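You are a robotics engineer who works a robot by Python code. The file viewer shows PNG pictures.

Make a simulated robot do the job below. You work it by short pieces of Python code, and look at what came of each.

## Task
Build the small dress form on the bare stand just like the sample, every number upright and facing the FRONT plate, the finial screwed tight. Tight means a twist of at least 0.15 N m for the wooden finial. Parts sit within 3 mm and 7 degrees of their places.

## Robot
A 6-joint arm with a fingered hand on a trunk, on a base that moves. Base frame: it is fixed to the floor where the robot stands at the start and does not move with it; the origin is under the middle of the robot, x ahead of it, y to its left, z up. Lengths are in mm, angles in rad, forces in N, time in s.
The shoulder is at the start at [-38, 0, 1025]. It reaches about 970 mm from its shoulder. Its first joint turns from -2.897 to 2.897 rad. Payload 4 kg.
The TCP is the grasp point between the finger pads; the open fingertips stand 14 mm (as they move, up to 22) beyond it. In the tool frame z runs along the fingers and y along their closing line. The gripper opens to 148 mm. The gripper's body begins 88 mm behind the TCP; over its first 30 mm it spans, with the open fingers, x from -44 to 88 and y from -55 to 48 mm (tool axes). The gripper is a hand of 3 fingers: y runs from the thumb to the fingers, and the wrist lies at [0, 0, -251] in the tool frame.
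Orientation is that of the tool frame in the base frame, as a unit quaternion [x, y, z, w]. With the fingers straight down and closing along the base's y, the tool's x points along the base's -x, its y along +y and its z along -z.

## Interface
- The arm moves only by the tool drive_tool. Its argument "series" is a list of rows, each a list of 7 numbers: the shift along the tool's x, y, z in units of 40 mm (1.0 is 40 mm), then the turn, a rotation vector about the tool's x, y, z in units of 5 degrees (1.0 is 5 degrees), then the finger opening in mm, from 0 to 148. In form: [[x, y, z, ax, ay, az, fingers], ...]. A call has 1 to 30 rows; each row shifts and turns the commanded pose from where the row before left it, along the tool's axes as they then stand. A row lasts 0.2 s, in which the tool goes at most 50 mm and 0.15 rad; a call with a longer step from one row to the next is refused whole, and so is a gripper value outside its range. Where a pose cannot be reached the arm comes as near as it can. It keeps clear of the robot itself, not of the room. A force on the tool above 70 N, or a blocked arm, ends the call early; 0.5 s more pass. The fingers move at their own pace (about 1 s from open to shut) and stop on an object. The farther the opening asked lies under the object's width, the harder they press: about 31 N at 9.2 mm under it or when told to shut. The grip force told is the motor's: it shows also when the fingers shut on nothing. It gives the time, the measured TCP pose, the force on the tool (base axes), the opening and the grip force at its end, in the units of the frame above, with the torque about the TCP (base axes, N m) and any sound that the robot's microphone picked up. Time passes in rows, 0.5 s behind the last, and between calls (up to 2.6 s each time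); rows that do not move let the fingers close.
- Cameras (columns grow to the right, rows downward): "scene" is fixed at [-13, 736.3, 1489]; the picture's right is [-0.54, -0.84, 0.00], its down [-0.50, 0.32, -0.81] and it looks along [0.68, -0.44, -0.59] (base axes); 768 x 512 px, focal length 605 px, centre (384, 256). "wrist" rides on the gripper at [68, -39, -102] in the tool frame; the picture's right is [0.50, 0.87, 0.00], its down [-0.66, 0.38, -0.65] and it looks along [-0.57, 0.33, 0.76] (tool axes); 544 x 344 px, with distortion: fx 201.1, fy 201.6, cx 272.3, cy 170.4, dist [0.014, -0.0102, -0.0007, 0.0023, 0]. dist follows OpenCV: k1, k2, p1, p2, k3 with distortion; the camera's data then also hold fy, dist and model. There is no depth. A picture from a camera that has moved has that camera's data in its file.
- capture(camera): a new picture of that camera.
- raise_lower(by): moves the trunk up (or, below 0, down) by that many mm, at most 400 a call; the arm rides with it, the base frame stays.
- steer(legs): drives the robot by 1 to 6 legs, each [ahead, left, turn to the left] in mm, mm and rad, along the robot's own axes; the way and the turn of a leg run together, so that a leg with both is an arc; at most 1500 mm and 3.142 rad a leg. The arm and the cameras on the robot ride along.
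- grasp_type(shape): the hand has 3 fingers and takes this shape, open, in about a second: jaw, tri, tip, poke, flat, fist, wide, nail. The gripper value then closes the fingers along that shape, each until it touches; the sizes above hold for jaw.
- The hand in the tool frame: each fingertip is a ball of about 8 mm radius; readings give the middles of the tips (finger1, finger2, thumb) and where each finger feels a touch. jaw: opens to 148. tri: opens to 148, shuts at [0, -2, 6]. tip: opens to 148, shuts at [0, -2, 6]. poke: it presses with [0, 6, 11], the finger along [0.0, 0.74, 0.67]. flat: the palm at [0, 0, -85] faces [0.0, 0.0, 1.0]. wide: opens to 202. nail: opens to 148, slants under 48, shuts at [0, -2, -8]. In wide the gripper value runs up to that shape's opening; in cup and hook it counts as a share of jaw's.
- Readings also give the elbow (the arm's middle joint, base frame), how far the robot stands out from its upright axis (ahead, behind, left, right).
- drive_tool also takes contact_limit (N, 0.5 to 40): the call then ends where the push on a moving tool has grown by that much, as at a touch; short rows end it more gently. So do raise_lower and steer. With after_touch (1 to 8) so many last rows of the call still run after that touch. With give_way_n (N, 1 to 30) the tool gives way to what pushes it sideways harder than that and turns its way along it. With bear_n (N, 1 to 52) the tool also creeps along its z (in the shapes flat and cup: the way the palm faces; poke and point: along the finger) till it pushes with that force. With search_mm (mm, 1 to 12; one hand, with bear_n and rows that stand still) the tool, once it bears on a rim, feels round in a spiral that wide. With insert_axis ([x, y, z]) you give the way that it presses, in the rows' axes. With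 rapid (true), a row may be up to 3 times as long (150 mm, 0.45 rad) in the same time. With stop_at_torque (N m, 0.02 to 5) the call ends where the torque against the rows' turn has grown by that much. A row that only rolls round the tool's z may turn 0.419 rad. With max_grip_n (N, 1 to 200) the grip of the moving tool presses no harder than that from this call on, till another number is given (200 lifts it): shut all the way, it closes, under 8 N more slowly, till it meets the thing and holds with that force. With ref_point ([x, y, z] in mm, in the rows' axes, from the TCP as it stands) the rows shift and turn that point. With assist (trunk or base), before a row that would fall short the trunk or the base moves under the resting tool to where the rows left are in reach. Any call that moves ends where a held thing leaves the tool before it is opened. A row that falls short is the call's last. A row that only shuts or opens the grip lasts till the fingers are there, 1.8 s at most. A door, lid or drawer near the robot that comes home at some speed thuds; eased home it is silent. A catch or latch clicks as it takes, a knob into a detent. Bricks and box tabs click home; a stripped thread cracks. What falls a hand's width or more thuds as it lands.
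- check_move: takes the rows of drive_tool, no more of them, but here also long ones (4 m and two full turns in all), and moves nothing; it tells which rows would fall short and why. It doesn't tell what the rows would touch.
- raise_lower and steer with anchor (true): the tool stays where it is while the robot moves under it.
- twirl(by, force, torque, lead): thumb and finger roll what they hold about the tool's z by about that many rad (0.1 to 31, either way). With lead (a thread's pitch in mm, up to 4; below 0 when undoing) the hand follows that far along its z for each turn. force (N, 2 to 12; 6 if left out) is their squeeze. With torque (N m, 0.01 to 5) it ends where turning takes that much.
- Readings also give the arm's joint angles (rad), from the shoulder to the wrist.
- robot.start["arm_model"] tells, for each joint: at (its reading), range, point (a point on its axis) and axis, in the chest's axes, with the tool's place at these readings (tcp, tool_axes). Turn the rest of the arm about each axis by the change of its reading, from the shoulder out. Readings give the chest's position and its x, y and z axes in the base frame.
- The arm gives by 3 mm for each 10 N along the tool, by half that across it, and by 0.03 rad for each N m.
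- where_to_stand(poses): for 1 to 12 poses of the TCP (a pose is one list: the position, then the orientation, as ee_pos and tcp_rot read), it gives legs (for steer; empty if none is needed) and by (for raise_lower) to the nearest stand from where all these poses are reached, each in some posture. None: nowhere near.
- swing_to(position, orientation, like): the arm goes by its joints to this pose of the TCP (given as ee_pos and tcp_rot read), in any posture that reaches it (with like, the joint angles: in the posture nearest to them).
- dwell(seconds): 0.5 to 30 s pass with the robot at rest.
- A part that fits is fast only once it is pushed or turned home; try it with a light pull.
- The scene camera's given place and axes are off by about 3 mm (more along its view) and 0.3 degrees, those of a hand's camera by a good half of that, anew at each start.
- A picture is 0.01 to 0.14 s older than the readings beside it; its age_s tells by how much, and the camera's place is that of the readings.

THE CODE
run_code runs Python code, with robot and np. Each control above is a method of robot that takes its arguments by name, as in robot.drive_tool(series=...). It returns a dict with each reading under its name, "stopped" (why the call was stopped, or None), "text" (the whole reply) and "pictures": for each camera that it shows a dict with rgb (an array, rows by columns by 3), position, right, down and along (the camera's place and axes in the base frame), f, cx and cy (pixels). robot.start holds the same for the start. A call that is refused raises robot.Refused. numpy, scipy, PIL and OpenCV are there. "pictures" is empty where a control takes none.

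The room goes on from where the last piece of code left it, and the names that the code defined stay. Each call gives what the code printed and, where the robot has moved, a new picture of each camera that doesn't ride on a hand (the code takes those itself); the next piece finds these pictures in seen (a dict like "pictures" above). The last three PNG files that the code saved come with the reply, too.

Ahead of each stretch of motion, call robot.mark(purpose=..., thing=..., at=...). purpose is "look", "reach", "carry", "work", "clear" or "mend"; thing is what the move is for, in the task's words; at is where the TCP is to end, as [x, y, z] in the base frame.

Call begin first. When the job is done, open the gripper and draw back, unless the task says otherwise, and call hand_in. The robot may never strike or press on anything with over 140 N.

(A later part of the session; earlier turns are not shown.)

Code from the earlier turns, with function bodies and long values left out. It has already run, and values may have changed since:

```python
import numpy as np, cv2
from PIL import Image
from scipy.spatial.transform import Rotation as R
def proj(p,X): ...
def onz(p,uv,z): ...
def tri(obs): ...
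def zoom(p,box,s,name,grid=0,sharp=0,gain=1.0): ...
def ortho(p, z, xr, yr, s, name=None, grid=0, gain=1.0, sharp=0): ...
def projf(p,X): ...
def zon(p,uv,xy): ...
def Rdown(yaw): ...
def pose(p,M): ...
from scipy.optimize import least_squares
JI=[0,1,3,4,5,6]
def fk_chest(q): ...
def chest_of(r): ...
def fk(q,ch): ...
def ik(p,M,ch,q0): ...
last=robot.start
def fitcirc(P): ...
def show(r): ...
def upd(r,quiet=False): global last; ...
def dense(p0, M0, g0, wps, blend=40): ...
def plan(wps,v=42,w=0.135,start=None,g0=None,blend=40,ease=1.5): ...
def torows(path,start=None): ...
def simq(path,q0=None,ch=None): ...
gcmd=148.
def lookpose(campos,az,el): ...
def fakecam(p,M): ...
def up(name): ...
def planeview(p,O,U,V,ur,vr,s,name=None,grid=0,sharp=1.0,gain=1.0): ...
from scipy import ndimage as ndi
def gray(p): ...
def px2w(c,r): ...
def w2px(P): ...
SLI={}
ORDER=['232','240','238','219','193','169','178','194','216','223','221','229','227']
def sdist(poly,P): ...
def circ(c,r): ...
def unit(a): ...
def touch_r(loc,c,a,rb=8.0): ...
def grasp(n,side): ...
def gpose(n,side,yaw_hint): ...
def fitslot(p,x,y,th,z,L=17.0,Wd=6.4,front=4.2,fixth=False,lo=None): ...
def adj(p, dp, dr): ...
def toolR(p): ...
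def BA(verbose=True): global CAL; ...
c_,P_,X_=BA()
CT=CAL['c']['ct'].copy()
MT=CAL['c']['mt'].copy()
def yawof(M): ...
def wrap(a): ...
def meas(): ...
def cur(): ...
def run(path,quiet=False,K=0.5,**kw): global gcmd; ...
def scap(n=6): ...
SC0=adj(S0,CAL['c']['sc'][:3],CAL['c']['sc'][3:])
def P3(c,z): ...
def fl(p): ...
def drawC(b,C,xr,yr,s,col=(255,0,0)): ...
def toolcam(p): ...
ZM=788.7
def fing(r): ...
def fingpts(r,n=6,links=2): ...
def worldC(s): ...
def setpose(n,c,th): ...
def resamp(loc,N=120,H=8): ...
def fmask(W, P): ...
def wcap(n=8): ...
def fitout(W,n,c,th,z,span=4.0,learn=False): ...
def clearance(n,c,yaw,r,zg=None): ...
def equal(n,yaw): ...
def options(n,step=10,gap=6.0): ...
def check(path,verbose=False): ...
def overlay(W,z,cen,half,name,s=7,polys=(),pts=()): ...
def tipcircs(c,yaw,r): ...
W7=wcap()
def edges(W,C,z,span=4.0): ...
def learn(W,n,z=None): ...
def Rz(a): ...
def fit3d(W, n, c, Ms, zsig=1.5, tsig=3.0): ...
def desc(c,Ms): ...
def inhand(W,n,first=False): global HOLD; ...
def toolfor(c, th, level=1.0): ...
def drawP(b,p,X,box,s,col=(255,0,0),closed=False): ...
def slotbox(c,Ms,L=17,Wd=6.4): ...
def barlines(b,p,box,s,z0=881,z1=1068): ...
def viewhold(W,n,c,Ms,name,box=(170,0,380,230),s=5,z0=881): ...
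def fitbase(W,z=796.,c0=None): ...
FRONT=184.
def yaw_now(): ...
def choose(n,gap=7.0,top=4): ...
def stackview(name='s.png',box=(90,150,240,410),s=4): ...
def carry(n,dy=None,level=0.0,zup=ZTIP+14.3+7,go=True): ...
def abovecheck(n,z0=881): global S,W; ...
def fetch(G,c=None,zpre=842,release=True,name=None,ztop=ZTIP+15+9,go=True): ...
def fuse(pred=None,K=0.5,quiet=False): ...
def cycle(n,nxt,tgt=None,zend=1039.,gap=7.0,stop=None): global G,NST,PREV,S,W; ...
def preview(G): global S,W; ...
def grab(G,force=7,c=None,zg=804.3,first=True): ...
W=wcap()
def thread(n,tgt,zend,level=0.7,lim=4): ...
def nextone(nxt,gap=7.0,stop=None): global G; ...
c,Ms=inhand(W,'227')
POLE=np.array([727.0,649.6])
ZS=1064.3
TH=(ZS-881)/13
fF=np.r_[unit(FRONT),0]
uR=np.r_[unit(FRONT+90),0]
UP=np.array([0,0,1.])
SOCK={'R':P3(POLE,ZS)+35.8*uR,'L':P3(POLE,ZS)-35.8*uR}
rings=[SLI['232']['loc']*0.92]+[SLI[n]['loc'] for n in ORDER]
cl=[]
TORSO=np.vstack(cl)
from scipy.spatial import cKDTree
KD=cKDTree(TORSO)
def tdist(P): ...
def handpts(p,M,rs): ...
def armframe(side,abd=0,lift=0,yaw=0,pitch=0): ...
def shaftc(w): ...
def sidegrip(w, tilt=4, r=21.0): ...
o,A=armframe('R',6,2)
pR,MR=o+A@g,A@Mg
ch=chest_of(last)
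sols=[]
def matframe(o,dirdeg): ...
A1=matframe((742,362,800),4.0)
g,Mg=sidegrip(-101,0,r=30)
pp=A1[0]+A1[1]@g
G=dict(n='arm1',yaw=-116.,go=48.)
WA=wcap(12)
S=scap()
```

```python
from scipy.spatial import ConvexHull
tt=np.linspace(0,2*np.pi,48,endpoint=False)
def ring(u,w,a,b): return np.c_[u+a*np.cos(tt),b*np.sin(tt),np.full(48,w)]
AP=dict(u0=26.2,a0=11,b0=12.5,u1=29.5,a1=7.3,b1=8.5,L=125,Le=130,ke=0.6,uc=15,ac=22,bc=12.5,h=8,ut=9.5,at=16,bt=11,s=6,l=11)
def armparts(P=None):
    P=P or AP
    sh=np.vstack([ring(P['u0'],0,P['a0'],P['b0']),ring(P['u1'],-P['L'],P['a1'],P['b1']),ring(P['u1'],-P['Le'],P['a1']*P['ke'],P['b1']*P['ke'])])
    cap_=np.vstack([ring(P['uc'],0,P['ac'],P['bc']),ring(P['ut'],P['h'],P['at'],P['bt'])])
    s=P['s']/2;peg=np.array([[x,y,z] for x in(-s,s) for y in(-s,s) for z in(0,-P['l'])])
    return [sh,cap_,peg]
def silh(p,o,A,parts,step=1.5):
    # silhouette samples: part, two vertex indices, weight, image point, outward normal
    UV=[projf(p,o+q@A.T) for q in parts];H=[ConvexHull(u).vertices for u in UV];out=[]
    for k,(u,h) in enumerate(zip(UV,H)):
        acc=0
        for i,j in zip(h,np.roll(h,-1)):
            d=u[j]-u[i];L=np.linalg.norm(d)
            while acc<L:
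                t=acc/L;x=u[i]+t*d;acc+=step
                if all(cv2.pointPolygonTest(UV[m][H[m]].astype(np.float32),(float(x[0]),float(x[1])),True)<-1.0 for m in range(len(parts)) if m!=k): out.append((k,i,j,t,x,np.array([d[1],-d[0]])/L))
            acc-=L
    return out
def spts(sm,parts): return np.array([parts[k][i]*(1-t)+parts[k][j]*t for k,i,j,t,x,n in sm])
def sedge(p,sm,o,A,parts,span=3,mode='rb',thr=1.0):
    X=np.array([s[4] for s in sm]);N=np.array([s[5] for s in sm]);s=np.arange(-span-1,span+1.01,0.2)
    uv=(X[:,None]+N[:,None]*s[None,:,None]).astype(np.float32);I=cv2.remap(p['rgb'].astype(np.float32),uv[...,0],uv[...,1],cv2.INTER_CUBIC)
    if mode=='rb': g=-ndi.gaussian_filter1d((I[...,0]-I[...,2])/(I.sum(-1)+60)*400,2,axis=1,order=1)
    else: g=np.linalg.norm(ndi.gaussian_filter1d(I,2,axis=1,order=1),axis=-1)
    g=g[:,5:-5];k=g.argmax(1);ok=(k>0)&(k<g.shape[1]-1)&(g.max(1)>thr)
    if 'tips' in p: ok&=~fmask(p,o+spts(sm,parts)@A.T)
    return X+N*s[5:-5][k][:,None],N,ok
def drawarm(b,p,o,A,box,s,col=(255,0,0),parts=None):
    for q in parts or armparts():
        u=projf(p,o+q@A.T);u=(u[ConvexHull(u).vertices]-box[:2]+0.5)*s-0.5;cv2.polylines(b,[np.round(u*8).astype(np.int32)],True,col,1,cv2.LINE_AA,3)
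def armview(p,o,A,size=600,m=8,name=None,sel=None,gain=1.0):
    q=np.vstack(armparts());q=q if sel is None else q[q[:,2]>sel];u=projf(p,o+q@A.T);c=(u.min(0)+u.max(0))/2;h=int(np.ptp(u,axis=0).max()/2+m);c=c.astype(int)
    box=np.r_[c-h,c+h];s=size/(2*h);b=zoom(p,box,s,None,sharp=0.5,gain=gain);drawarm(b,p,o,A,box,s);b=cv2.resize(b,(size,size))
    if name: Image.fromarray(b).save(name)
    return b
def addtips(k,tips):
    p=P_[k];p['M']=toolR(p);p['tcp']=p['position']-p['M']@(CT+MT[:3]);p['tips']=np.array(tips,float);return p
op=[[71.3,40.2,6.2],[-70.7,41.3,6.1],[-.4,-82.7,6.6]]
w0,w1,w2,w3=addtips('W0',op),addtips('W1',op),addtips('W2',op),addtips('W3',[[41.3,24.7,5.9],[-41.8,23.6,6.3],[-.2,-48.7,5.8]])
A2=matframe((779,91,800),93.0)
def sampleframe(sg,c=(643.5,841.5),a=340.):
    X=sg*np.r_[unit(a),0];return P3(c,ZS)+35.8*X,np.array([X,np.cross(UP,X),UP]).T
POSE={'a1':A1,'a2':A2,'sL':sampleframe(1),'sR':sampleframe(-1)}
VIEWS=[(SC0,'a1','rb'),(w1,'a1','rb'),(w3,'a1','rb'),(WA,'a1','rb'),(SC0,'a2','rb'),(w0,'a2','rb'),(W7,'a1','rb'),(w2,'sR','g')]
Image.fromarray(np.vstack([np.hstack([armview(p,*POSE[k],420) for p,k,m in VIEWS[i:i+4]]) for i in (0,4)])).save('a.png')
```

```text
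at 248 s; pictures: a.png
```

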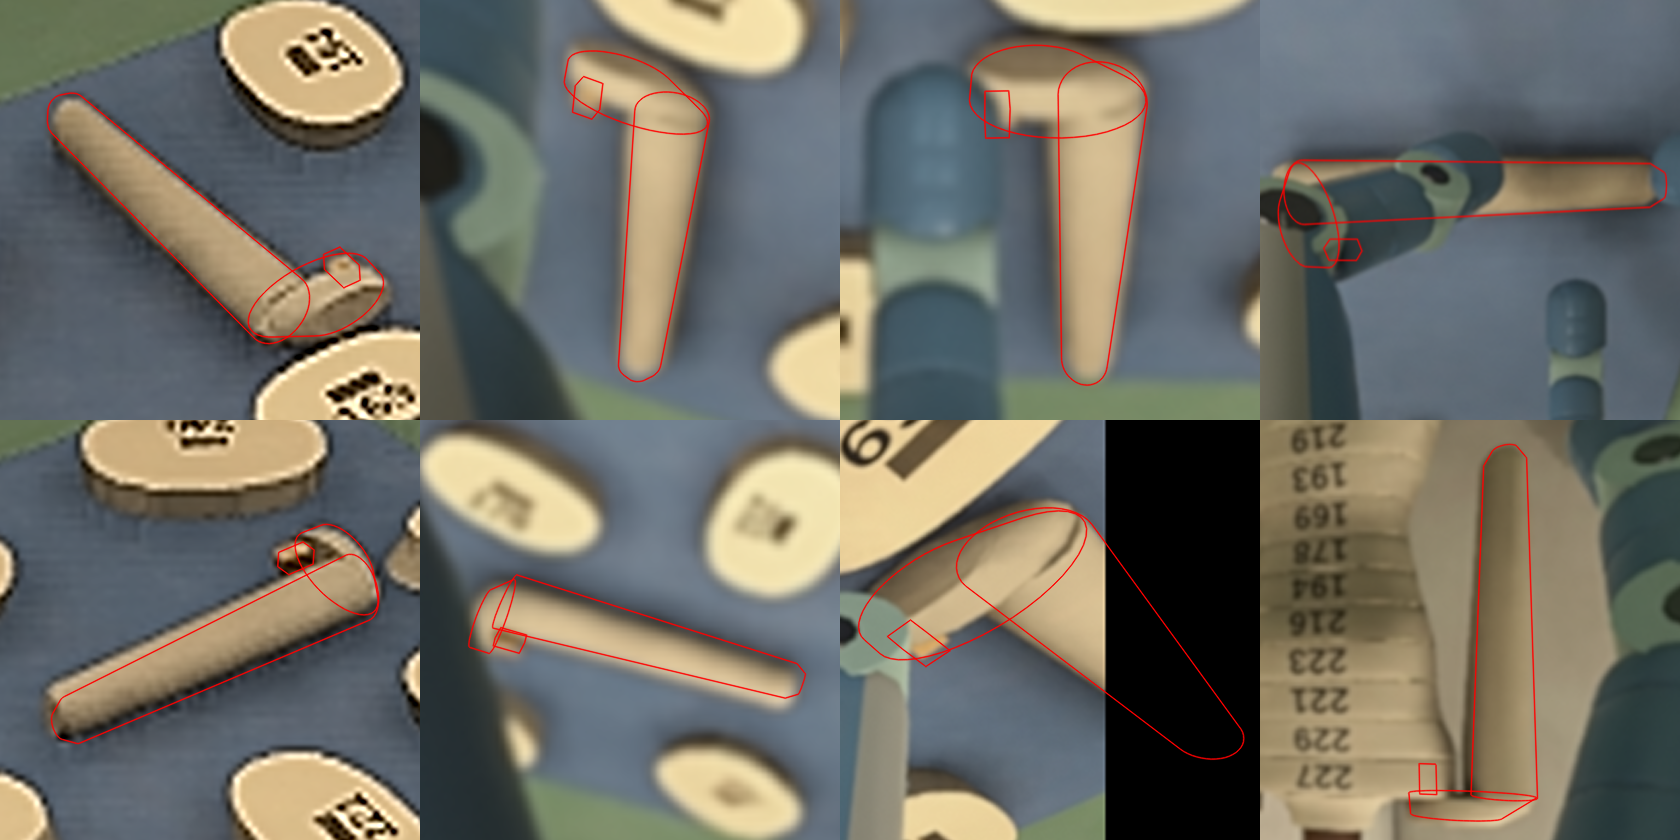

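```python
VIEWS=[(SC0,'a1','rb'),(w1,'a1','rb'),(w3,'a1','rb'),(WA,'a1','rb'),(SC0,'a2','rb'),(w0,'a2','rb'),(W7,'a1','rb'),(w2,'sR','g'),(w2,'sL','g')]
POSE['a2']=matframe((781,91,802),91.5);POSE['a1']=matframe((740,361.5,801.5),4.3)
keys=list(AP);AP0=dict(AP);sig=dict.fromkeys(keys,2.0);sig.update(ke=0.15,s=0.4,l=1.5,L=3,Le=3)
def pmove(P,v): return P[0]+v[:3],R.from_rotvec(np.radians(v[3:6])).as_matrix()@P[1]
samp=np.array([643.5,841.5,340.]);sh=np.zeros((len(VIEWS),3))
for it in range(5):
    parts=armparts();D=[]
    for (p,k,m),s_ in zip(VIEWS,sh):
        q=dict(p);q['cx']=p['cx']+s_[0];q['cy']=p['cy']+s_[1]
        sm=silh(q,*POSE[k],parts);E,N,ok=sedge(q,sm,*POSE[k],parts,3 if it<2 else 2,m,0.8 if m=='rb' else 0.8)
        if m=='g': ok&=spts(sm,parts)[:,2]*0==0;ok&=np.array([x[0]!=2 for x in sm])&~((spts(sm,parts)[:,0]<20)&(np.abs(spts(sm,parts)[:,2]+10)<12))
        D.append(([x for x,o_ in zip(sm,ok) if o_],E[ok],N[ok]))
    def un(x):
        P=dict(zip(keys,x[:len(keys)]));i=len(keys);PO={'a1':pmove(POSE['a1'],x[i:i+6]),'a2':pmove(POSE['a2'],x[i+6:i+12])}
        s_=x[i+12:i+15];PO['sL']=sampleframe(1,s_[:2],s_[2]);PO['sR']=sampleframe(-1,s_[:2],s_[2]);return P,PO,s_,x[i+15:].reshape(-1,3)
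    def f(x):
        P,PO,s_,sh_=un(x);pa=armparts(P);r=[np.array([(P[k]-AP0[k])/sig[k] for k in keys])*0.6,(s_-[643.5,841.5,340])/[2,2,2]*0.6,(sh_/[0.7,0.7,0.3]).ravel()*0.6*2]
        for (p,k,m),(sm,E,N),d in zip(VIEWS,D,sh_):
            r.append(((projf(p,PO[k][0]+spts(sm,pa)@PO[k][1].T)+d[:2]-E)*N).sum(1)+d[2])
        for k in('a1','a2'):
            z=(PO[k][0]+pa[0]@PO[k][1].T)[:,2];r.append([(z[:48].min()-ZM)*1.0,(z[48:96].min()-ZM)*1.0])
        return np.concatenate(r)
    s=least_squares(f,np.r_[[AP[k] for k in keys],np.zeros(12),samp,sh.ravel()],loss='cauchy',f_scale=0.5,max_nfev=12)
    AP,POSE,samp,sh=un(s.x)
print({k:round(float(v),1) for k,v in AP.items()},samp,sh.round(1).tolist())
for k in('a1','a2'): print(k,POSE[k][0],POSE[k][1].T.round(3).tolist())
Image.fromarray(np.vstack([np.hstack([armview(p,*POSE[k],400) for p,k,m in VIEWS[i:i+3]]) for i in (0,3,6)])).save('a.png')
```

```text
{'u0': 23.8, 'a0': 13.0, 'b0': 10.7, 'u1': 29.2, 'a1': 8.7, 'b1': 10.5, 'L': 123.9, 'Le': 129.8, 'ke': 0.6, 'uc': 15.2, 'ac': 23.8, 'bc': 13.3, 'h': 8.0, 'ut': 9.2, 'at': 15.9, 'bt': 7.8, 's': 7.6, 'l': 13.6} [643.04 838.94 341.61] [[0.5, 0.3, 0.2], [-0.2, 0.1, 0.5], [-0.0, -0.7, 0.5], [0.1, 0.0, 0.0], [-0.0, 0.1, 0.2], [-0.0, 0.1, 0.4], [0.0, -0.7, -0.0], [0.0, 1.9, -0.3], [0.0, 1.2, -0.5]]
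a1 [738.57 362.43 798.16] [[-0.077, 0.997, 0.018], [0.001, 0.018, -1.0], [-0.997, -0.076, -0.002]]
a2 [780.45  87.86 799.59] [[-1.0, -0.008, -0.01], [0.01, -0.001, -1.0], [0.008, -1.0, 0.001]]
at 248 s; pictures: a.png
```

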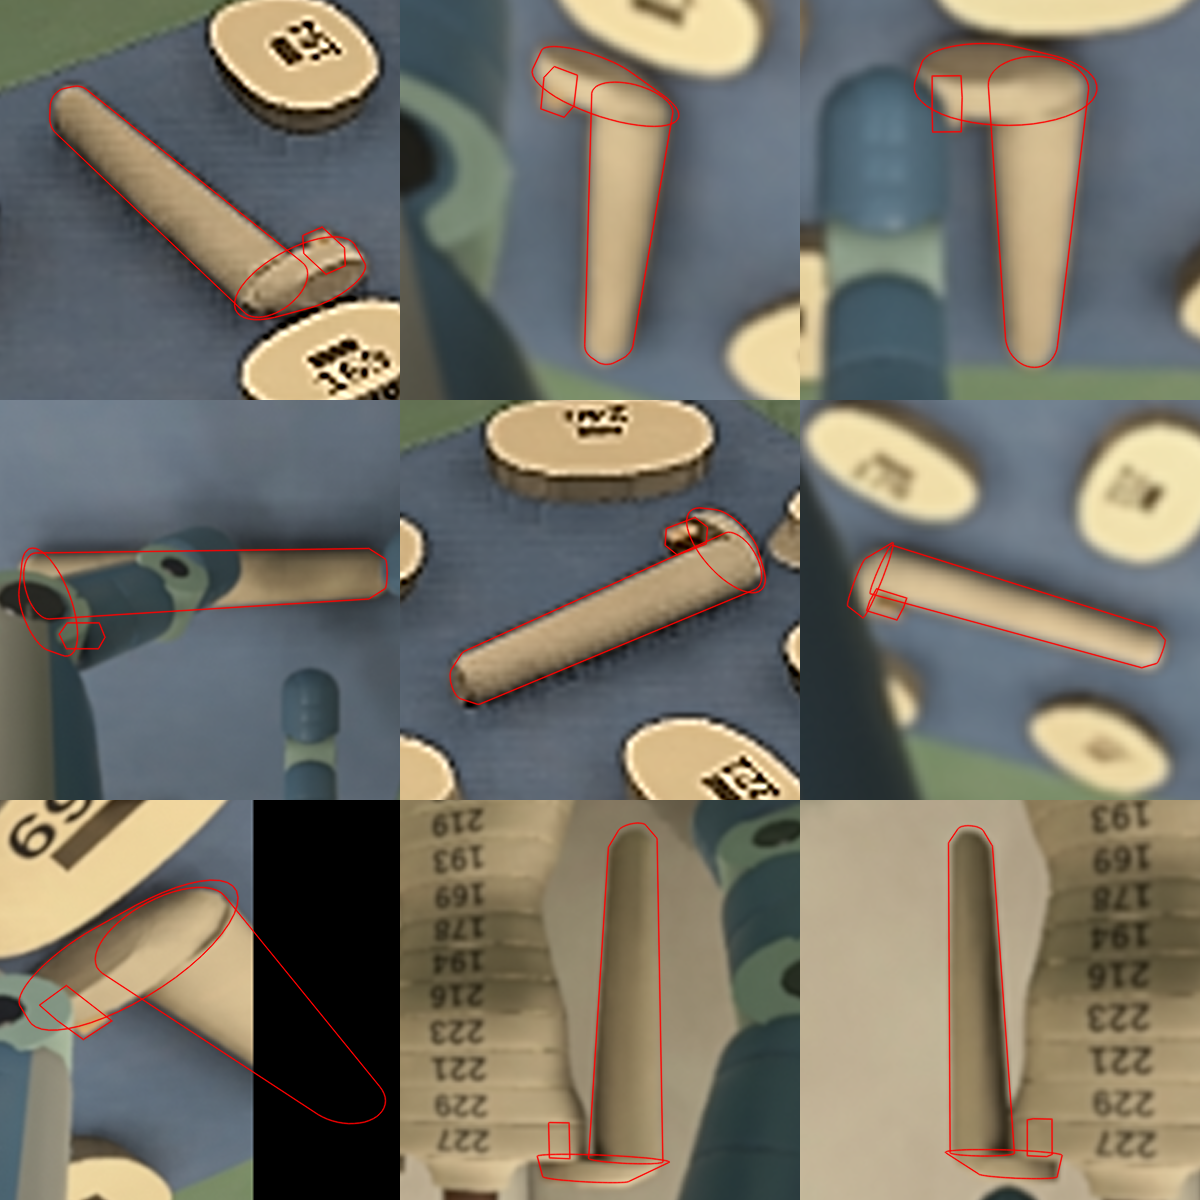

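```python
AP=dict(u0=25.3,a0=11.5,b0=11,u1=29.3,a1=7.7,b1=9.3,L=124,Le=129.5,ke=0.6,uc=15,ac=22.3,bc=12,h=8,ut=9.3,at=15.7,bt=8,s=6,l=12)
def shaftc(w): return 25.3+4*(-w/124),11.5-3.8*(-w/124)
def armgrab(P,cen=None,w=-101,force=10,name='first arm'):
    o,A=P;d=np.degrees(np.arctan2(-A[1,2],-A[0,2]));o,A=matframe(o,d)
    g,Mg=sidegrip(w,5,r=26);p=o+A@g;M=A@Mg
    if cen is not None: p[:2]+=cen
    p[2]=804.6;print(p,M[:,2],[ (p+M@np.r_[31.7*unit(a),6]).round(1) for a in(30,150,270)])
    robot.mark(purpose='reach',thing=name,at=fl(p))
    r=run(plan([(p+[0,0,24],M,gcmd,5),(p,M,gcmd)],v=10,w=0.06,ease=0),contact_limit=2.5,K=0.3)
    if cur()[0][2]>809: return False
    p0,M0=cur();r=run([(p0-A[:,0]*1.2,M0,0.)],max_grip_n=force,K=0.2)
    return r.get('touch') and all(t is not None for t in r['touch'])
ok=armgrab(POSE['a1'],cen=np.array([0,-0.5]));print(ok)
WB=wcap(12);zoom(WB,(60,60,400,260),4.5,'a.png',sharp=1.0);armview(WB,*POSE['a1'],700,name='b.png');0
```

```text
[836.54 405.24 804.6 ] [ 0.01 -0.09 -1.  ] [array([862.7, 422.6, 797.2]), array([839. , 373.2, 801.4]), array([808. , 418.4, 797.2])]
time_s=250.4; stopped=stopped in row 4: the force on the tool changed by as much as was asked; the commanded pose now lies on the row's line, as far along as the tool got; ee_pos=[837.6, 405.8, 805.7]; ft_force=[0.4, 0.4, 0.9]; wrist_torque=[-0.01, 0.05, 0.0]; gripper_width=47.5; grasp_force=0.1; fingertips=[[27.9, 16.0, 6.0], [-27.0, 16.1, 5.9], [-0.3, -32.0, 5.9]]; joint angles=[-0.175, 0.688, 0.0, 1.354, -0.145, 0.925, 0.703]
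    {'touch': [None, None, [5.2, -34.4, 15.0]], "joints allow a turn about the tool's z of": [2.269, -3.665], 'stopped in row 4': "the force on the tool changed by as much as was asked; the commanded pose now lies on the row's line, as far along as the tool got"}
time_s=251.1; stopped=None; ee_pos=[839.0, 404.9, 806.5]; ft_force=[-0.3, 0.5, -0.5]; wrist_torque=[0.01, -0.03, 0.02]; gripper_width=31.1; grasp_force=0.0; fingertips=[[21.8, 12.2, 5.7], [-20.3, 11.2, 6.4], [0.3, -23.0, 6.0]]; joint angles=[-0.173, 0.688, 0.0, 1.354, -0.145, 0.925, 0.702]
    {"joints allow a turn about the tool's z of": [2.269, -3.665]}
   off plan [1.19 0.22 0.07] [-0.03  0.07 -0.02]
None
at 251 s; pictures: scene, a.png, b.png
```

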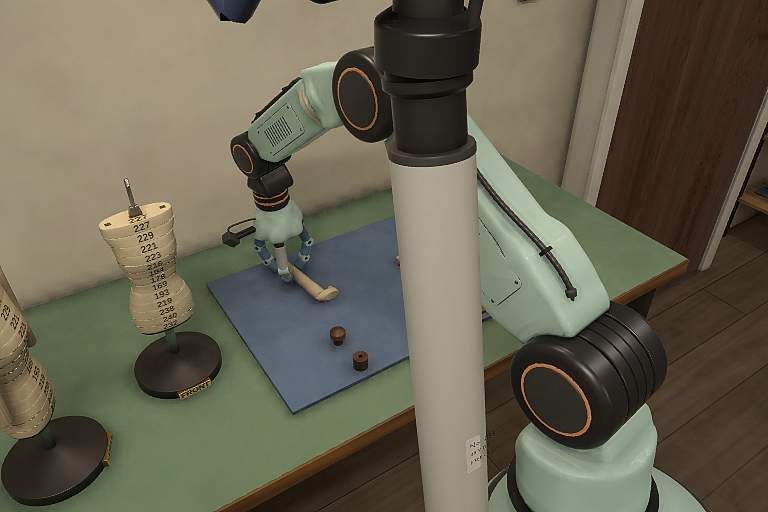

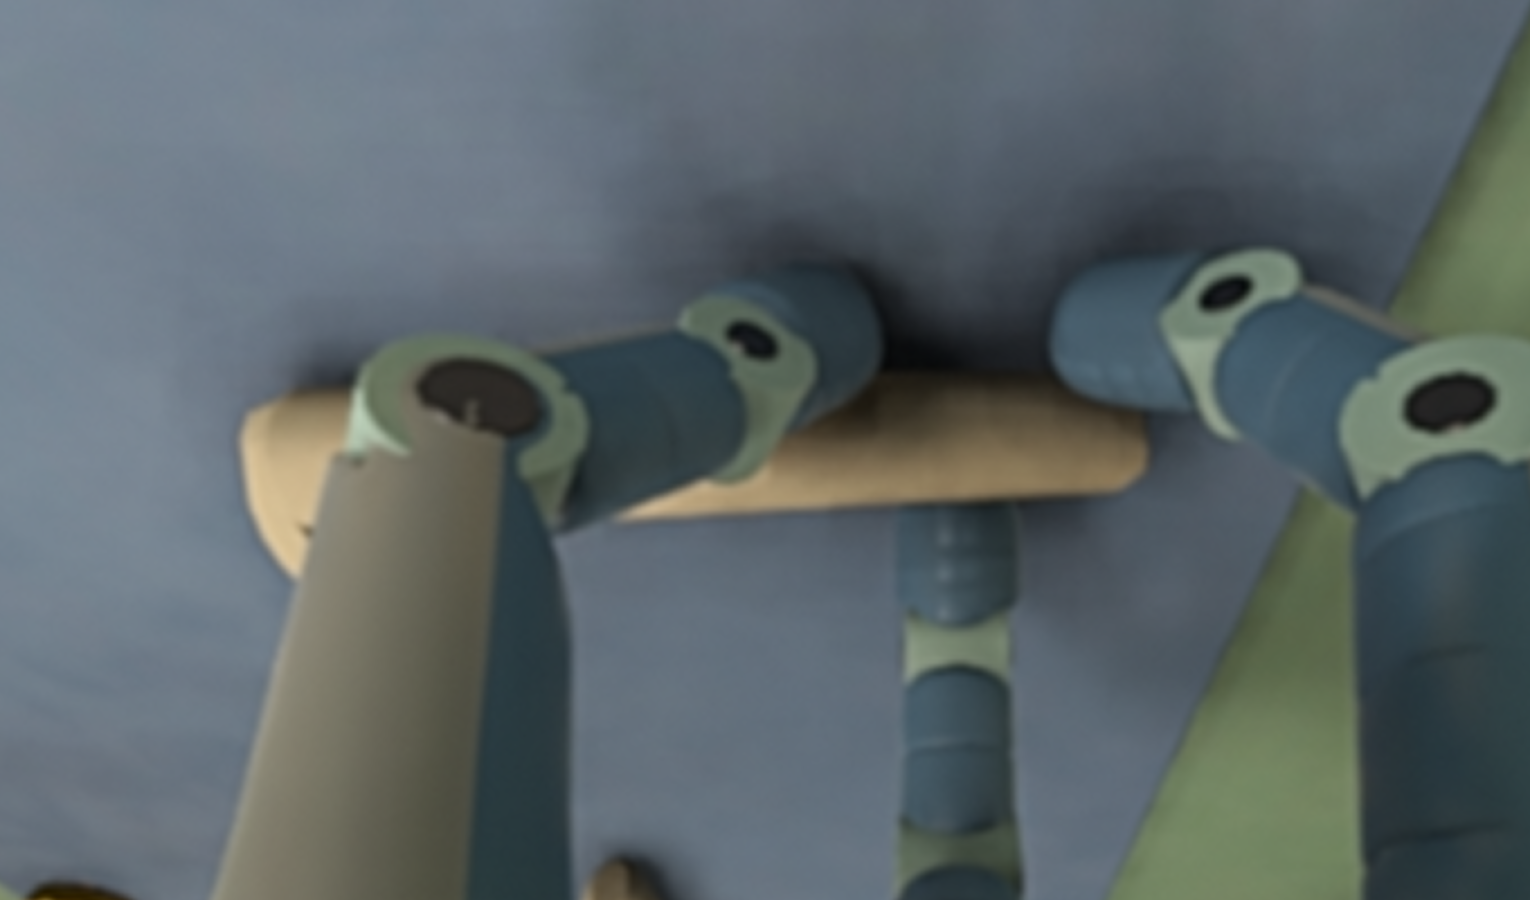

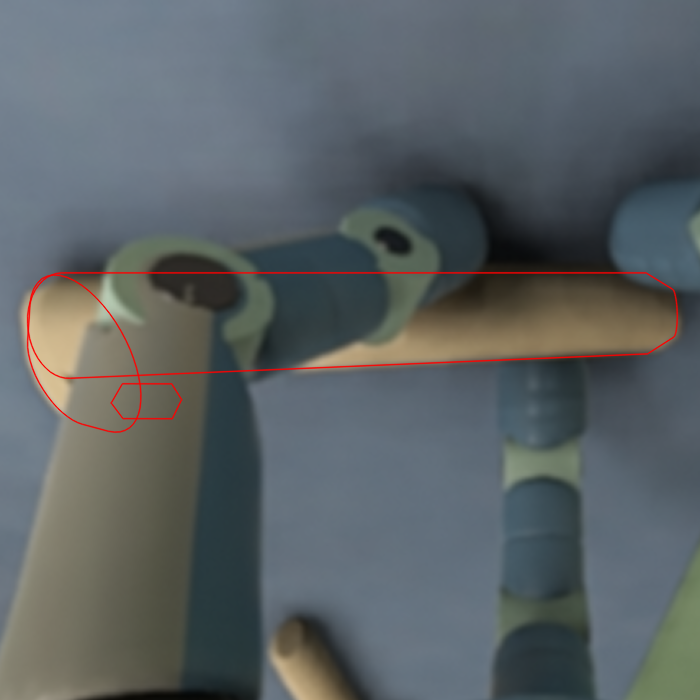

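```python
r=run([(*cur(),0.)],max_grip_n=10,K=0.3)
WB=wcap(12);zoom(WB,(60,60,400,260),4.5,'a.png',sharp=1.0);armview(WB,*POSE['a1'],700,name='b.png');0
```

```text
time_s=252.0; stopped=None; ee_pos=[839.1, 404.9, 806.8]; ft_force=[-0.3, -0.7, 0.1]; wrist_torque=[0.01, -0.01, -0.03]; gripper_width=23.4; grasp_force=10.2; fingertips=[[14.6, 7.8, 5.8], [-19.4, 10.3, 5.2], [-0.8, -20.9, 6.3]]; joint angles=[-0.173, 0.688, 0.0, 1.354, -0.145, 0.925, 0.702]
    {'mean force': [0.18, 0.34, 0.72], 'touch': [[10.4, 12.0, 5.4], [-13.1, 6.9, 7.5], [-6.0, -17.1, 5.1]], "joints allow a turn about the tool's z of": [2.269, -3.665]}
   off plan [1.01 0.18 0.3 ] [-0.02  0.05 -0.01]
at 252 s; pictures: scene, a.png, b.png
```

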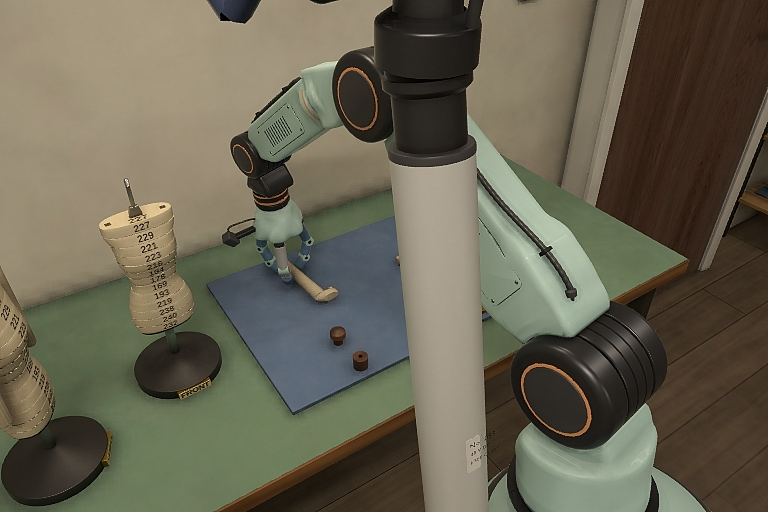

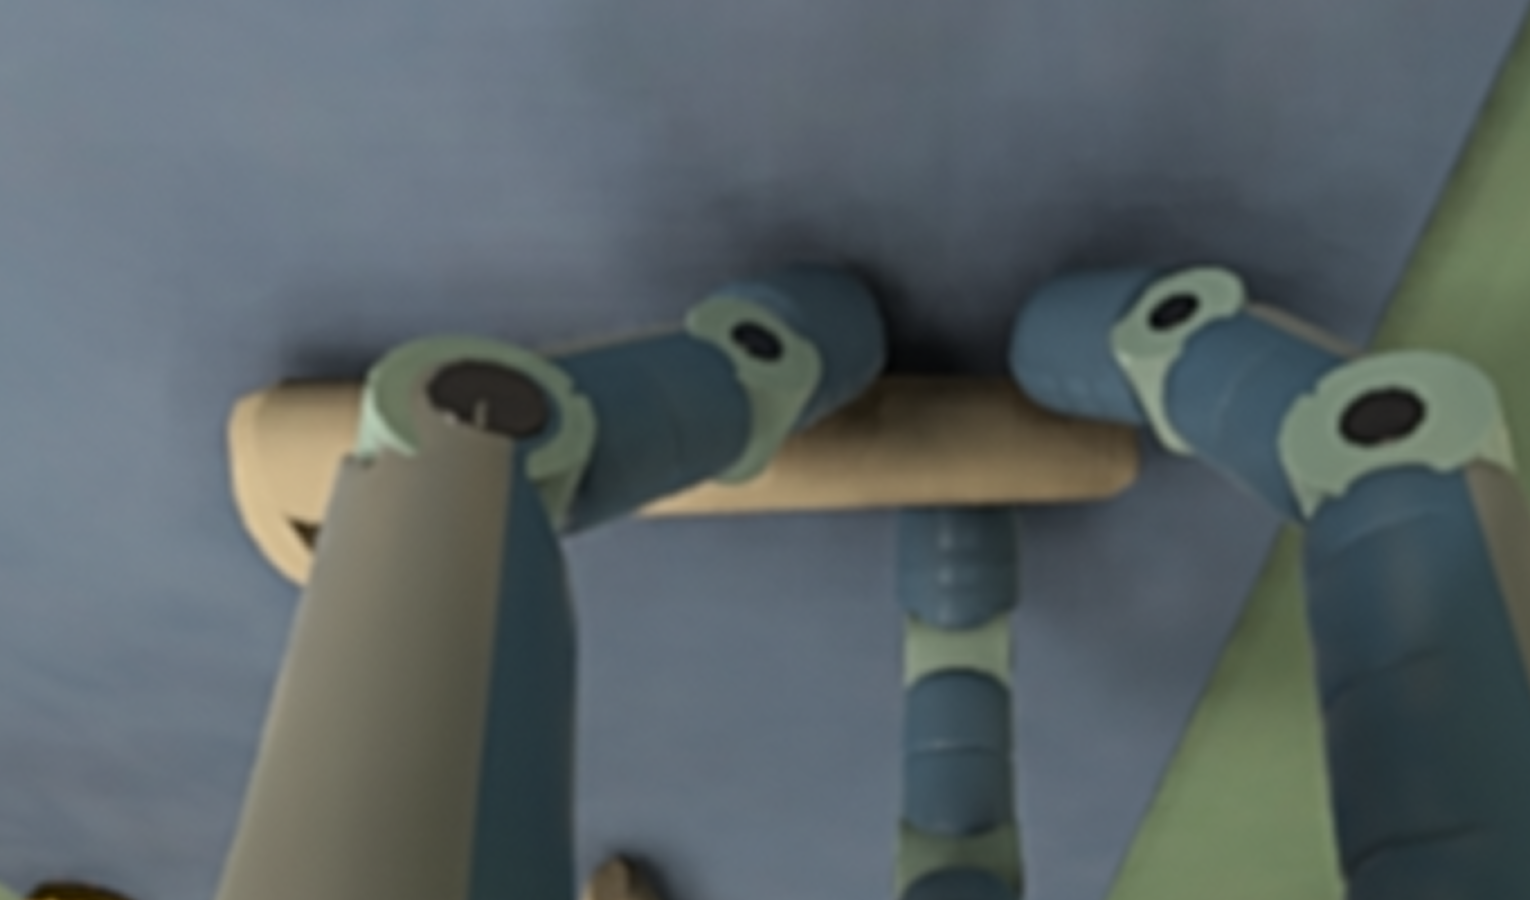

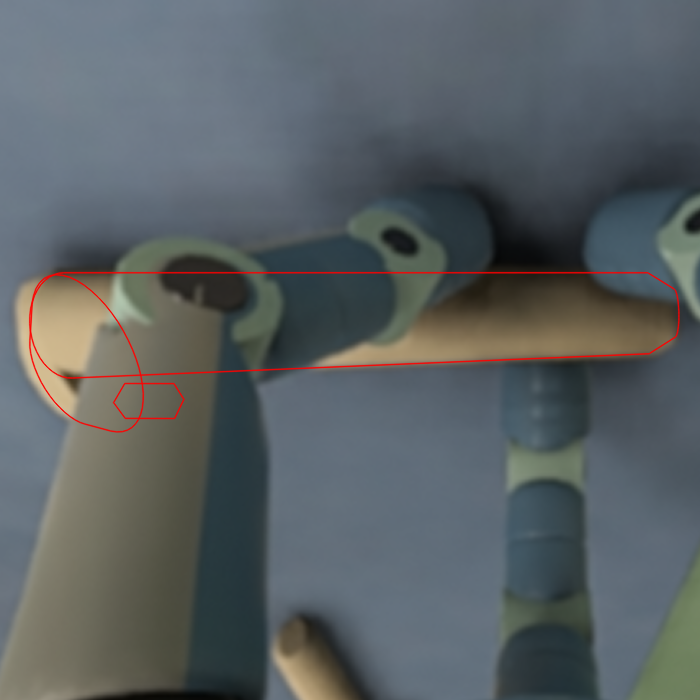

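```python
def fitarm(views,P,prior=(3,3,3,4,4,4),iters=4,shift=0.5,span=3.5,verbose=True):
    # views: (picture, mode, filter); pose is moved about the arm's middle
    parts=armparts();mid=np.array([25,0,-60.]);v=np.zeros(6+3*len(views))
    def mv(v):
        A=P[1]@R.from_rotvec(np.radians(v[3:6])).as_matrix();return P[0]+P[1]@(mid+v[:3])-A@mid,A
    for it in range(iters):
        o,A=mv(v);D=[]
        for n,(p,m,flt) in enumerate(views):
            q=dict(p);q['cx']=p['cx']+v[6+3*n];q['cy']=p['cy']+v[7+3*n]
            sm=silh(q,o,A,parts,1.2);E,N,ok=sedge(q,sm,o,A,parts,span if it<2 else 1.6,m,0.8)
            if flt: ok&=flt(spts(sm,parts),np.array([s[0] for s in sm]),np.array([s[4] for s in sm]))
            D.append((spts([x for x,k in zip(sm,ok) if k],parts),E[ok],N[ok]))
        def f(v):
            o,A=mv(v);r=[v[:6]/np.array(prior)]
            for n,((p,m,flt),(X,E,N)) in enumerate(zip(views,D)):
                d=v[6+3*n:9+3*n];sg=shift[n] if hasattr(shift,'__len__') else shift
                r+=[((projf(p,o+X@A.T)+d[:2]-E)*N).sum(1)+d[2],d/[sg,sg,0.4]]
            return np.concatenate(r)
        s=least_squares(f,v,loss='cauchy',f_scale=0.6);v=s.x
    if verbose: print(' fit',v.round(2),[len(d[0]) for d in D],'res %.2f'%np.median(np.abs(s.fun)))
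    return mv(v)
S=scap(8)
Ph=fitarm([(WB,'rb',None),(S,'rb',lambda X,k,uv:X[:,2]>-70)],POSE['a1'])
p0,M0=cur();AH=(M0.T@(Ph[0]-p0),M0.T@Ph[1]);print(Ph,AH)
Image.fromarray(np.hstack([armview(WB,*Ph,700),armview(S,*Ph,700)])).save('a.png')
def toolarm(P): M=P[1]@AH[1].T;return P[0]-M@AH[0],M
def jpath(qs,g=0.,v=44,w=0.142,ch=None):
    from scipy.interpolate import PchipInterpolator,CubicSpline
    ch=ch or chest_of(last);qs=np.array(qs);d=np.r_[0,np.cumsum(np.linalg.norm(np.diff(qs,axis=0),axis=1)**0.8)]
    Q=PchipInterpolator(d,qs)(np.linspace(0,d[-1],25));F=[fk(q,ch)[:2] for q in Q];return F,Q
def through(F,p_end,M_end,g,v=44,w=0.142):
    p0,M0=cur();n=len(F)-1;e0=p0-F[0][0];e1=p_end-F[-1][0]
    wps=[(F[i][0]+e0*(1-i/n)+e1*i/n,F[i][1],g if np.isscalar(g) else g[i],8) for i in range(1,n)]+[(p_end,M_end,g if np.isscalar(g) else g[-1])]
    return plan(wps,v=v,w=w)
o,A=armframe('R',7,12+10);o=o+uR*6;pH,MH=toolarm((o,A));print('hover',pH,MH[:,2])
ch=chest_of(last);q0=np.array(last['joint angles'])
q1,e1=ik(p0+[-8,0,55],M0,ch,q0);q3,e3=ik(pH+uR*45+fF*15+[0,0,8],MH,ch,[-0.69,0.46,0,2.44,-2.62,1.54,0.27]);q4,e4=ik(pH,MH,ch,q3)
print(q1,q3,q4,e1,e3,e4)
F,Q=jpath([q0,q1,q3,q4]);path=through(F,pH,MH,0.)
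check(path,True)
def sweepcheck(path,AH=None,rs=(21,21,21)):
    for p,M,g in path[::2]:
        H=handpts(p,M,rs);H=np.vstack([H,p+M@CT,p-110*M[:,2]]);s='%s hand: low %.0f torso %.0f'%(p.round(),H[:,2].min(),tdist(H).min()-9)
        if AH is not None:
            X=p+(AH[0]+np.vstack(armparts())@AH[1].T)@M.T;s+=' | arm low %.0f torso %.0f'%(X[:,2].min(),tdist(X).min())
        print(s)
sweepcheck(path,AH)
```

```text
fit [ 2.15 -2.35  0.57 -0.7   0.06 -1.12  0.02  0.04  0.19  1.14  0.27  0.72] [124, 71] res 0.18
(array([737.81, 364.6 , 799.32]), array([[-0.08,  0.01, -1.  ],
       [ 1.  ,  0.04, -0.08],
       [ 0.04, -1.  , -0.01]])) (array([-79.47, -73.12,   9.09]), array([[ 0.86,  0.11, -0.5 ],
       [-0.5 , -0.05, -0.87],
       [-0.12,  0.99,  0.01]]))
hover [728.87 563.48 987.94] [ 0.98  0.19 -0.  ]
[-0.18  0.59  0.    1.37 -0.14  1.    0.69] [-0.55  0.33  0.    2.57 -2.79  1.52  0.28] [-0.65  0.39  0.    2.46 -2.69  1.49  0.24] 1.895839419253185e-13 2.543664681428198 1.9941297679172145e-13
[[-0.17  0.65  0.    1.37 -0.14  0.94  0.7 ]
 [-0.2   0.51  0.    1.5  -0.33  1.12  0.65]
 [-0.23  0.46  0.    1.66 -0.66  1.21  0.61]
 [-0.26  0.43  0.    1.81 -1.01  1.28  0.57]
 [-0.29  0.4   0.    1.97 -1.35  1.34  0.53]
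 [-0.33  0.38  0.    2.12 -1.7   1.39  0.48]
 [-0.37  0.36  0.    2.26 -2.05  1.44  0.44]
 [-0.42  0.34  0.    2.41 -2.4   1.48  0.39]
 [-0.5   0.33  0.    2.54 -2.72  1.52  0.32]
 [-0.65  0.39  0.    2.46 -2.69  1.49  0.24]]
rows 28 ik err 0.0 q end [-0.65  0.39  0.    2.46 -2.69  1.49  0.24] max dq 0.12
[837. 405. 824.] hand: low 817 torso 137 | arm low 805 torso 217
[797. 386. 875.] hand: low 866 torso 136 | arm low 860 torso 230
[757. 340. 884.] hand: low 871 torso 154 | arm low 867 torso 262
[734. 296. 898.] hand: low 881 torso 188 | arm low 879 torso 300
[724. 260. 917.] hand: low 895 torso 226 | arm low 897 torso 334
[725. 236. 940.] hand: low 912 torso 262 | arm low 918 torso 358
[735. 227. 963.] hand: low 931 torso 272 | arm low 939 torso 368
[750. 234. 983.] hand: low 944 torso 266 | arm low 959 torso 365
[766. 257. 998.] hand: low 954 torso 247 | arm low 973 torso 342
[ 777.  295. 1007.] hand: low 961 torso 214 | arm low 981 torso 306
[ 779.  347. 1009.] hand: low 963 torso 176 | arm low 982 torso 248
[ 767.  409. 1004.] hand: low 961 torso 135 | arm low 978 torso 171
[739. 478. 997.] hand: low 957 torso 81 | arm low 970 torso 84
[725. 551. 991.] hand: low 952 torso 21 | arm low 963 torso 13
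at 252 s; pictures: a.png
```

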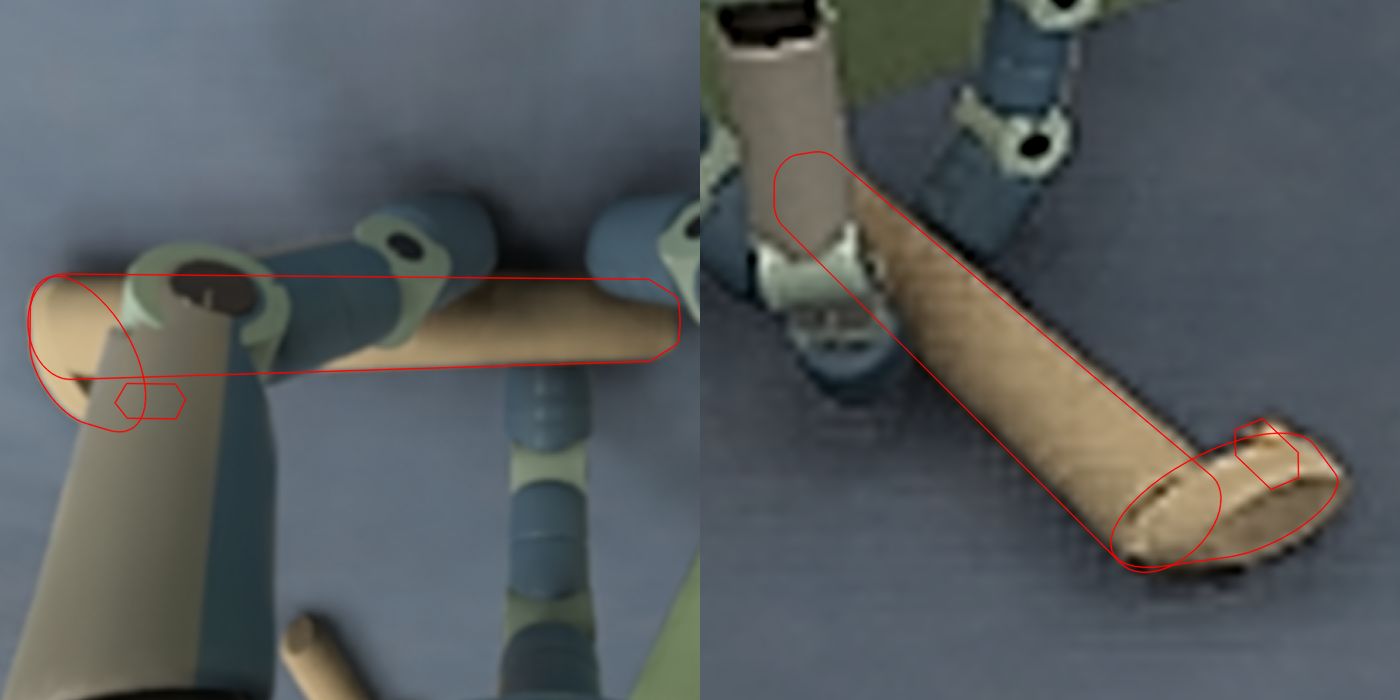

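```python
PINP=np.array([P3(POLE,z) for z in np.arange(1064,1120,4)])
def sweepcheck(path,AH=None,rs=(21,21,21),step=3,pin=None):
    Q,E=simq(path);ch=chest_of(last);pin=PINP if pin is None else pin
    for i in list(range(0,len(path)-1,step))+[len(path)-1]:
        p,M,g=path[i];H=handpts(p,M,rs);J=fk(Q[i],ch)[2]
        B=np.vstack([p-np.linspace(130,251,6)[:,None]*M[:,2],J[3]+np.linspace(0,1,6)[:,None]*(J[4]-J[3])]);C=(p+M@CT)[None]
        dd=lambda X:min(tdist(X).min(),np.linalg.norm(X[:,None]-pin,axis=2).min()-3)
        s='%s fingers: low %.0f form %.0f | camera %.0f | body %.0f'%(p.round(),H[:,2].min(),dd(H)-9,dd(C)-25,dd(B)-50)
        if AH is not None:
            X=p+(AH[0]+np.vstack(armparts())@AH[1].T)@M.T;s+=' | arm low %.0f form %.0f'%(X[:,2].min(),dd(X))
        print(s,Q[i][JI])
q3,e3=ik(pH+uR*50+fF*-10+[0,0,10],MH,ch,q4)
qm=(q1+q3)/2;qm[5]=0.85;qm[0]-=0.06;qm[1]-=0.02
F,Q=jpath([q0,q1,qm,q3,q4]);path=through(F,pH,MH,0.)
check(path);sweepcheck(path,AH);print(robot.check_move(series=torows(path))['text'])
```

```text
rows 28 ik err 0.0 q end [-0.65  0.39  0.    2.46 -2.69  1.49  0.24] max dq 0.12
[836. 405. 823.] fingers: low 817 form 178 | camera 121 | body 149 | arm low 805 form 217 [-0.17  0.65  1.37 -0.14  0.95  0.7 ]
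[812. 386. 873.] fingers: low 864 form 189 | camera 112 | body 127 | arm low 859 form 232 [-0.23  0.52  1.5  -0.36  0.97  0.64]
[804. 363. 872.] fingers: low 860 form 178 | camera 121 | body 87 | arm low 858 form 245 [-0.28  0.49  1.63 -0.7   0.92  0.59]
[806. 355. 876.] fingers: low 860 form 168 | camera 144 | body 62 | arm low 859 form 248 [-0.34  0.47  1.76 -1.03  0.88  0.55]
[810. 364. 881.] fingers: low 860 form 160 | camera 169 | body 59 | arm low 862 form 236 [-0.38  0.45  1.89 -1.37  0.85  0.5 ]
[809. 373. 893.] fingers: low 867 form 163 | camera 197 | body 81 | arm low 870 form 225 [-0.41  0.42  2.04 -1.71  0.88  0.46]
[806. 385. 917.] fingers: low 887 form 152 | camera 220 | body 110 | arm low 891 form 215 [-0.43  0.39  2.18 -2.06  1.    0.41]
[794. 421. 948.] fingers: low 914 form 126 | camera 223 | body 120 | arm low 920 form 183 [-0.44  0.36  2.33 -2.42  1.17  0.37]
[759. 487. 984.] fingers: low 945 form 73 | camera 193 | body 112 | arm low 956 form 79 [-0.47  0.34  2.48 -2.77  1.39  0.31]
[729. 563. 988.] fingers: low 949 form 9 | camera 136 | body 82 | arm low 961 form 10 [-0.65  0.39  2.46 -2.69  1.49  0.24]
every row is in reach
fingertips at the last pose, as now bent (base frame): [[736.0, 554.0, 974.0], [730.0, 586.0, 985.0], [736.0, 556.0, 1007.0]]
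at 252 s; pictures: scene
```

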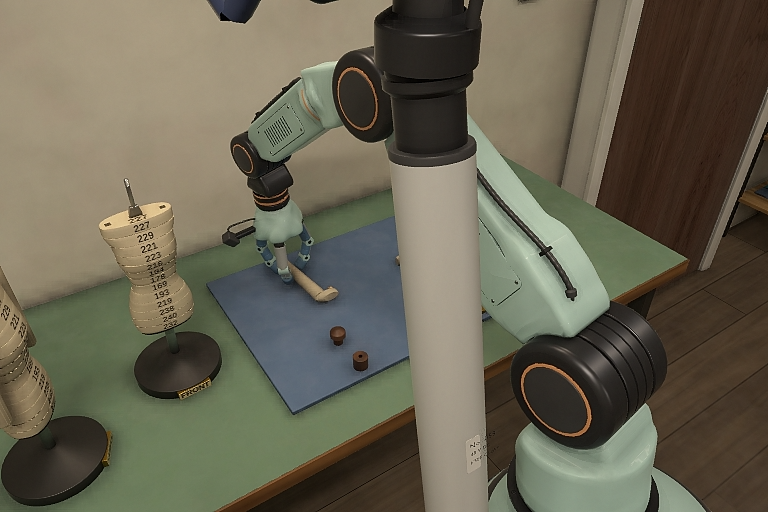

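```python
pS=pH+uR*30+[0,0,4];q4s,_=ik(pS,MH,ch,q4);q3,e3=ik(pH+uR*75+fF*-25+[0,0,-4],MH,ch,q4)
F,Q=jpath([q0,q1,qm,q4s]);path=through(F,pS,MH,0.)
if check(path):
    sweepcheck(path,AH,step=5)
    robot.mark(purpose='carry',thing='first arm',at=fl(pH-[0,0,20]-uR*6))
    r=run(path,K=0.8)
WC=wcap(12);S=scap(12);p0,M0=cur();Pp=(p0+M0@AH[0],M0@AH[1])
zoom(WC,(0,0,544,344),2.5,'b.png',sharp=1.0)
Image.fromarray(np.hstack([armview(WC,*Pp,800),armview(S,*Pp,800)])).save('a.png')
```

```text
rows 27 ik err 0.0 q end [-0.57  0.36  0.    2.51 -2.77  1.5   0.27] max dq 0.11
[836. 405. 823.] fingers: low 816 form 178 | camera 121 | body 149 | arm low 805 form 217 [-0.17  0.65  1.37 -0.14  0.95  0.7 ]
[806. 365. 873.] fingers: low 862 form 186 | camera 120 | body 103 | arm low 860 form 246 [-0.26  0.49  1.59 -0.59  0.94  0.61]
[809. 352. 879.] fingers: low 862 form 169 | camera 156 | body 62 | arm low 862 form 250 [-0.35  0.46  1.8  -1.15  0.87  0.54]
[808. 382. 889.] fingers: low 863 form 155 | camera 189 | body 76 | arm low 866 form 217 [-0.43  0.42  2.03 -1.69  0.87  0.45]
[792. 432. 926.] fingers: low 895 form 111 | camera 200 | body 101 | arm low 898 form 168 [-0.5   0.39  2.26 -2.22  1.08  0.36]
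[737. 527. 988.] fingers: low 949 form 41 | camera 165 | body 99 | arm low 960 form 33 [-0.57  0.36  2.5  -2.74  1.47  0.27]
[731. 534. 992.] fingers: low 953 form 36 | camera 162 | body 100 | arm low 965 form 26 [-0.57  0.36  2.51 -2.77  1.5   0.27]
time_s=257.9; stopped=None; ee_pos=[728.5, 534.0, 990.1]; ft_force=[-0.1, 0.5, -0.1]; wrist_torque=[-0.03, 0.0, 0.0]; gripper_width=21.5; grasp_force=10.1; fingertips=[[8.8, 1.2, 2.6], [-17.8, 11.1, 6.0], [0.3, -12.3, 3.1]]; joint angles=[-0.578, 0.356, 0.0, 2.513, -2.772, 1.494, 0.26]
    {'touch': [[3.9, 3.0, 4.6], [-14.1, 7.0, 4.4], [-4.5, -10.3, 5.0]], "joints allow a turn about the tool's z of": [2.618, -3.142]}
   off plan [-2.09  1.38 -1.35] [-0.36  0.27  0.23]
at 258 s; pictures: scene, b.png, a.png
```

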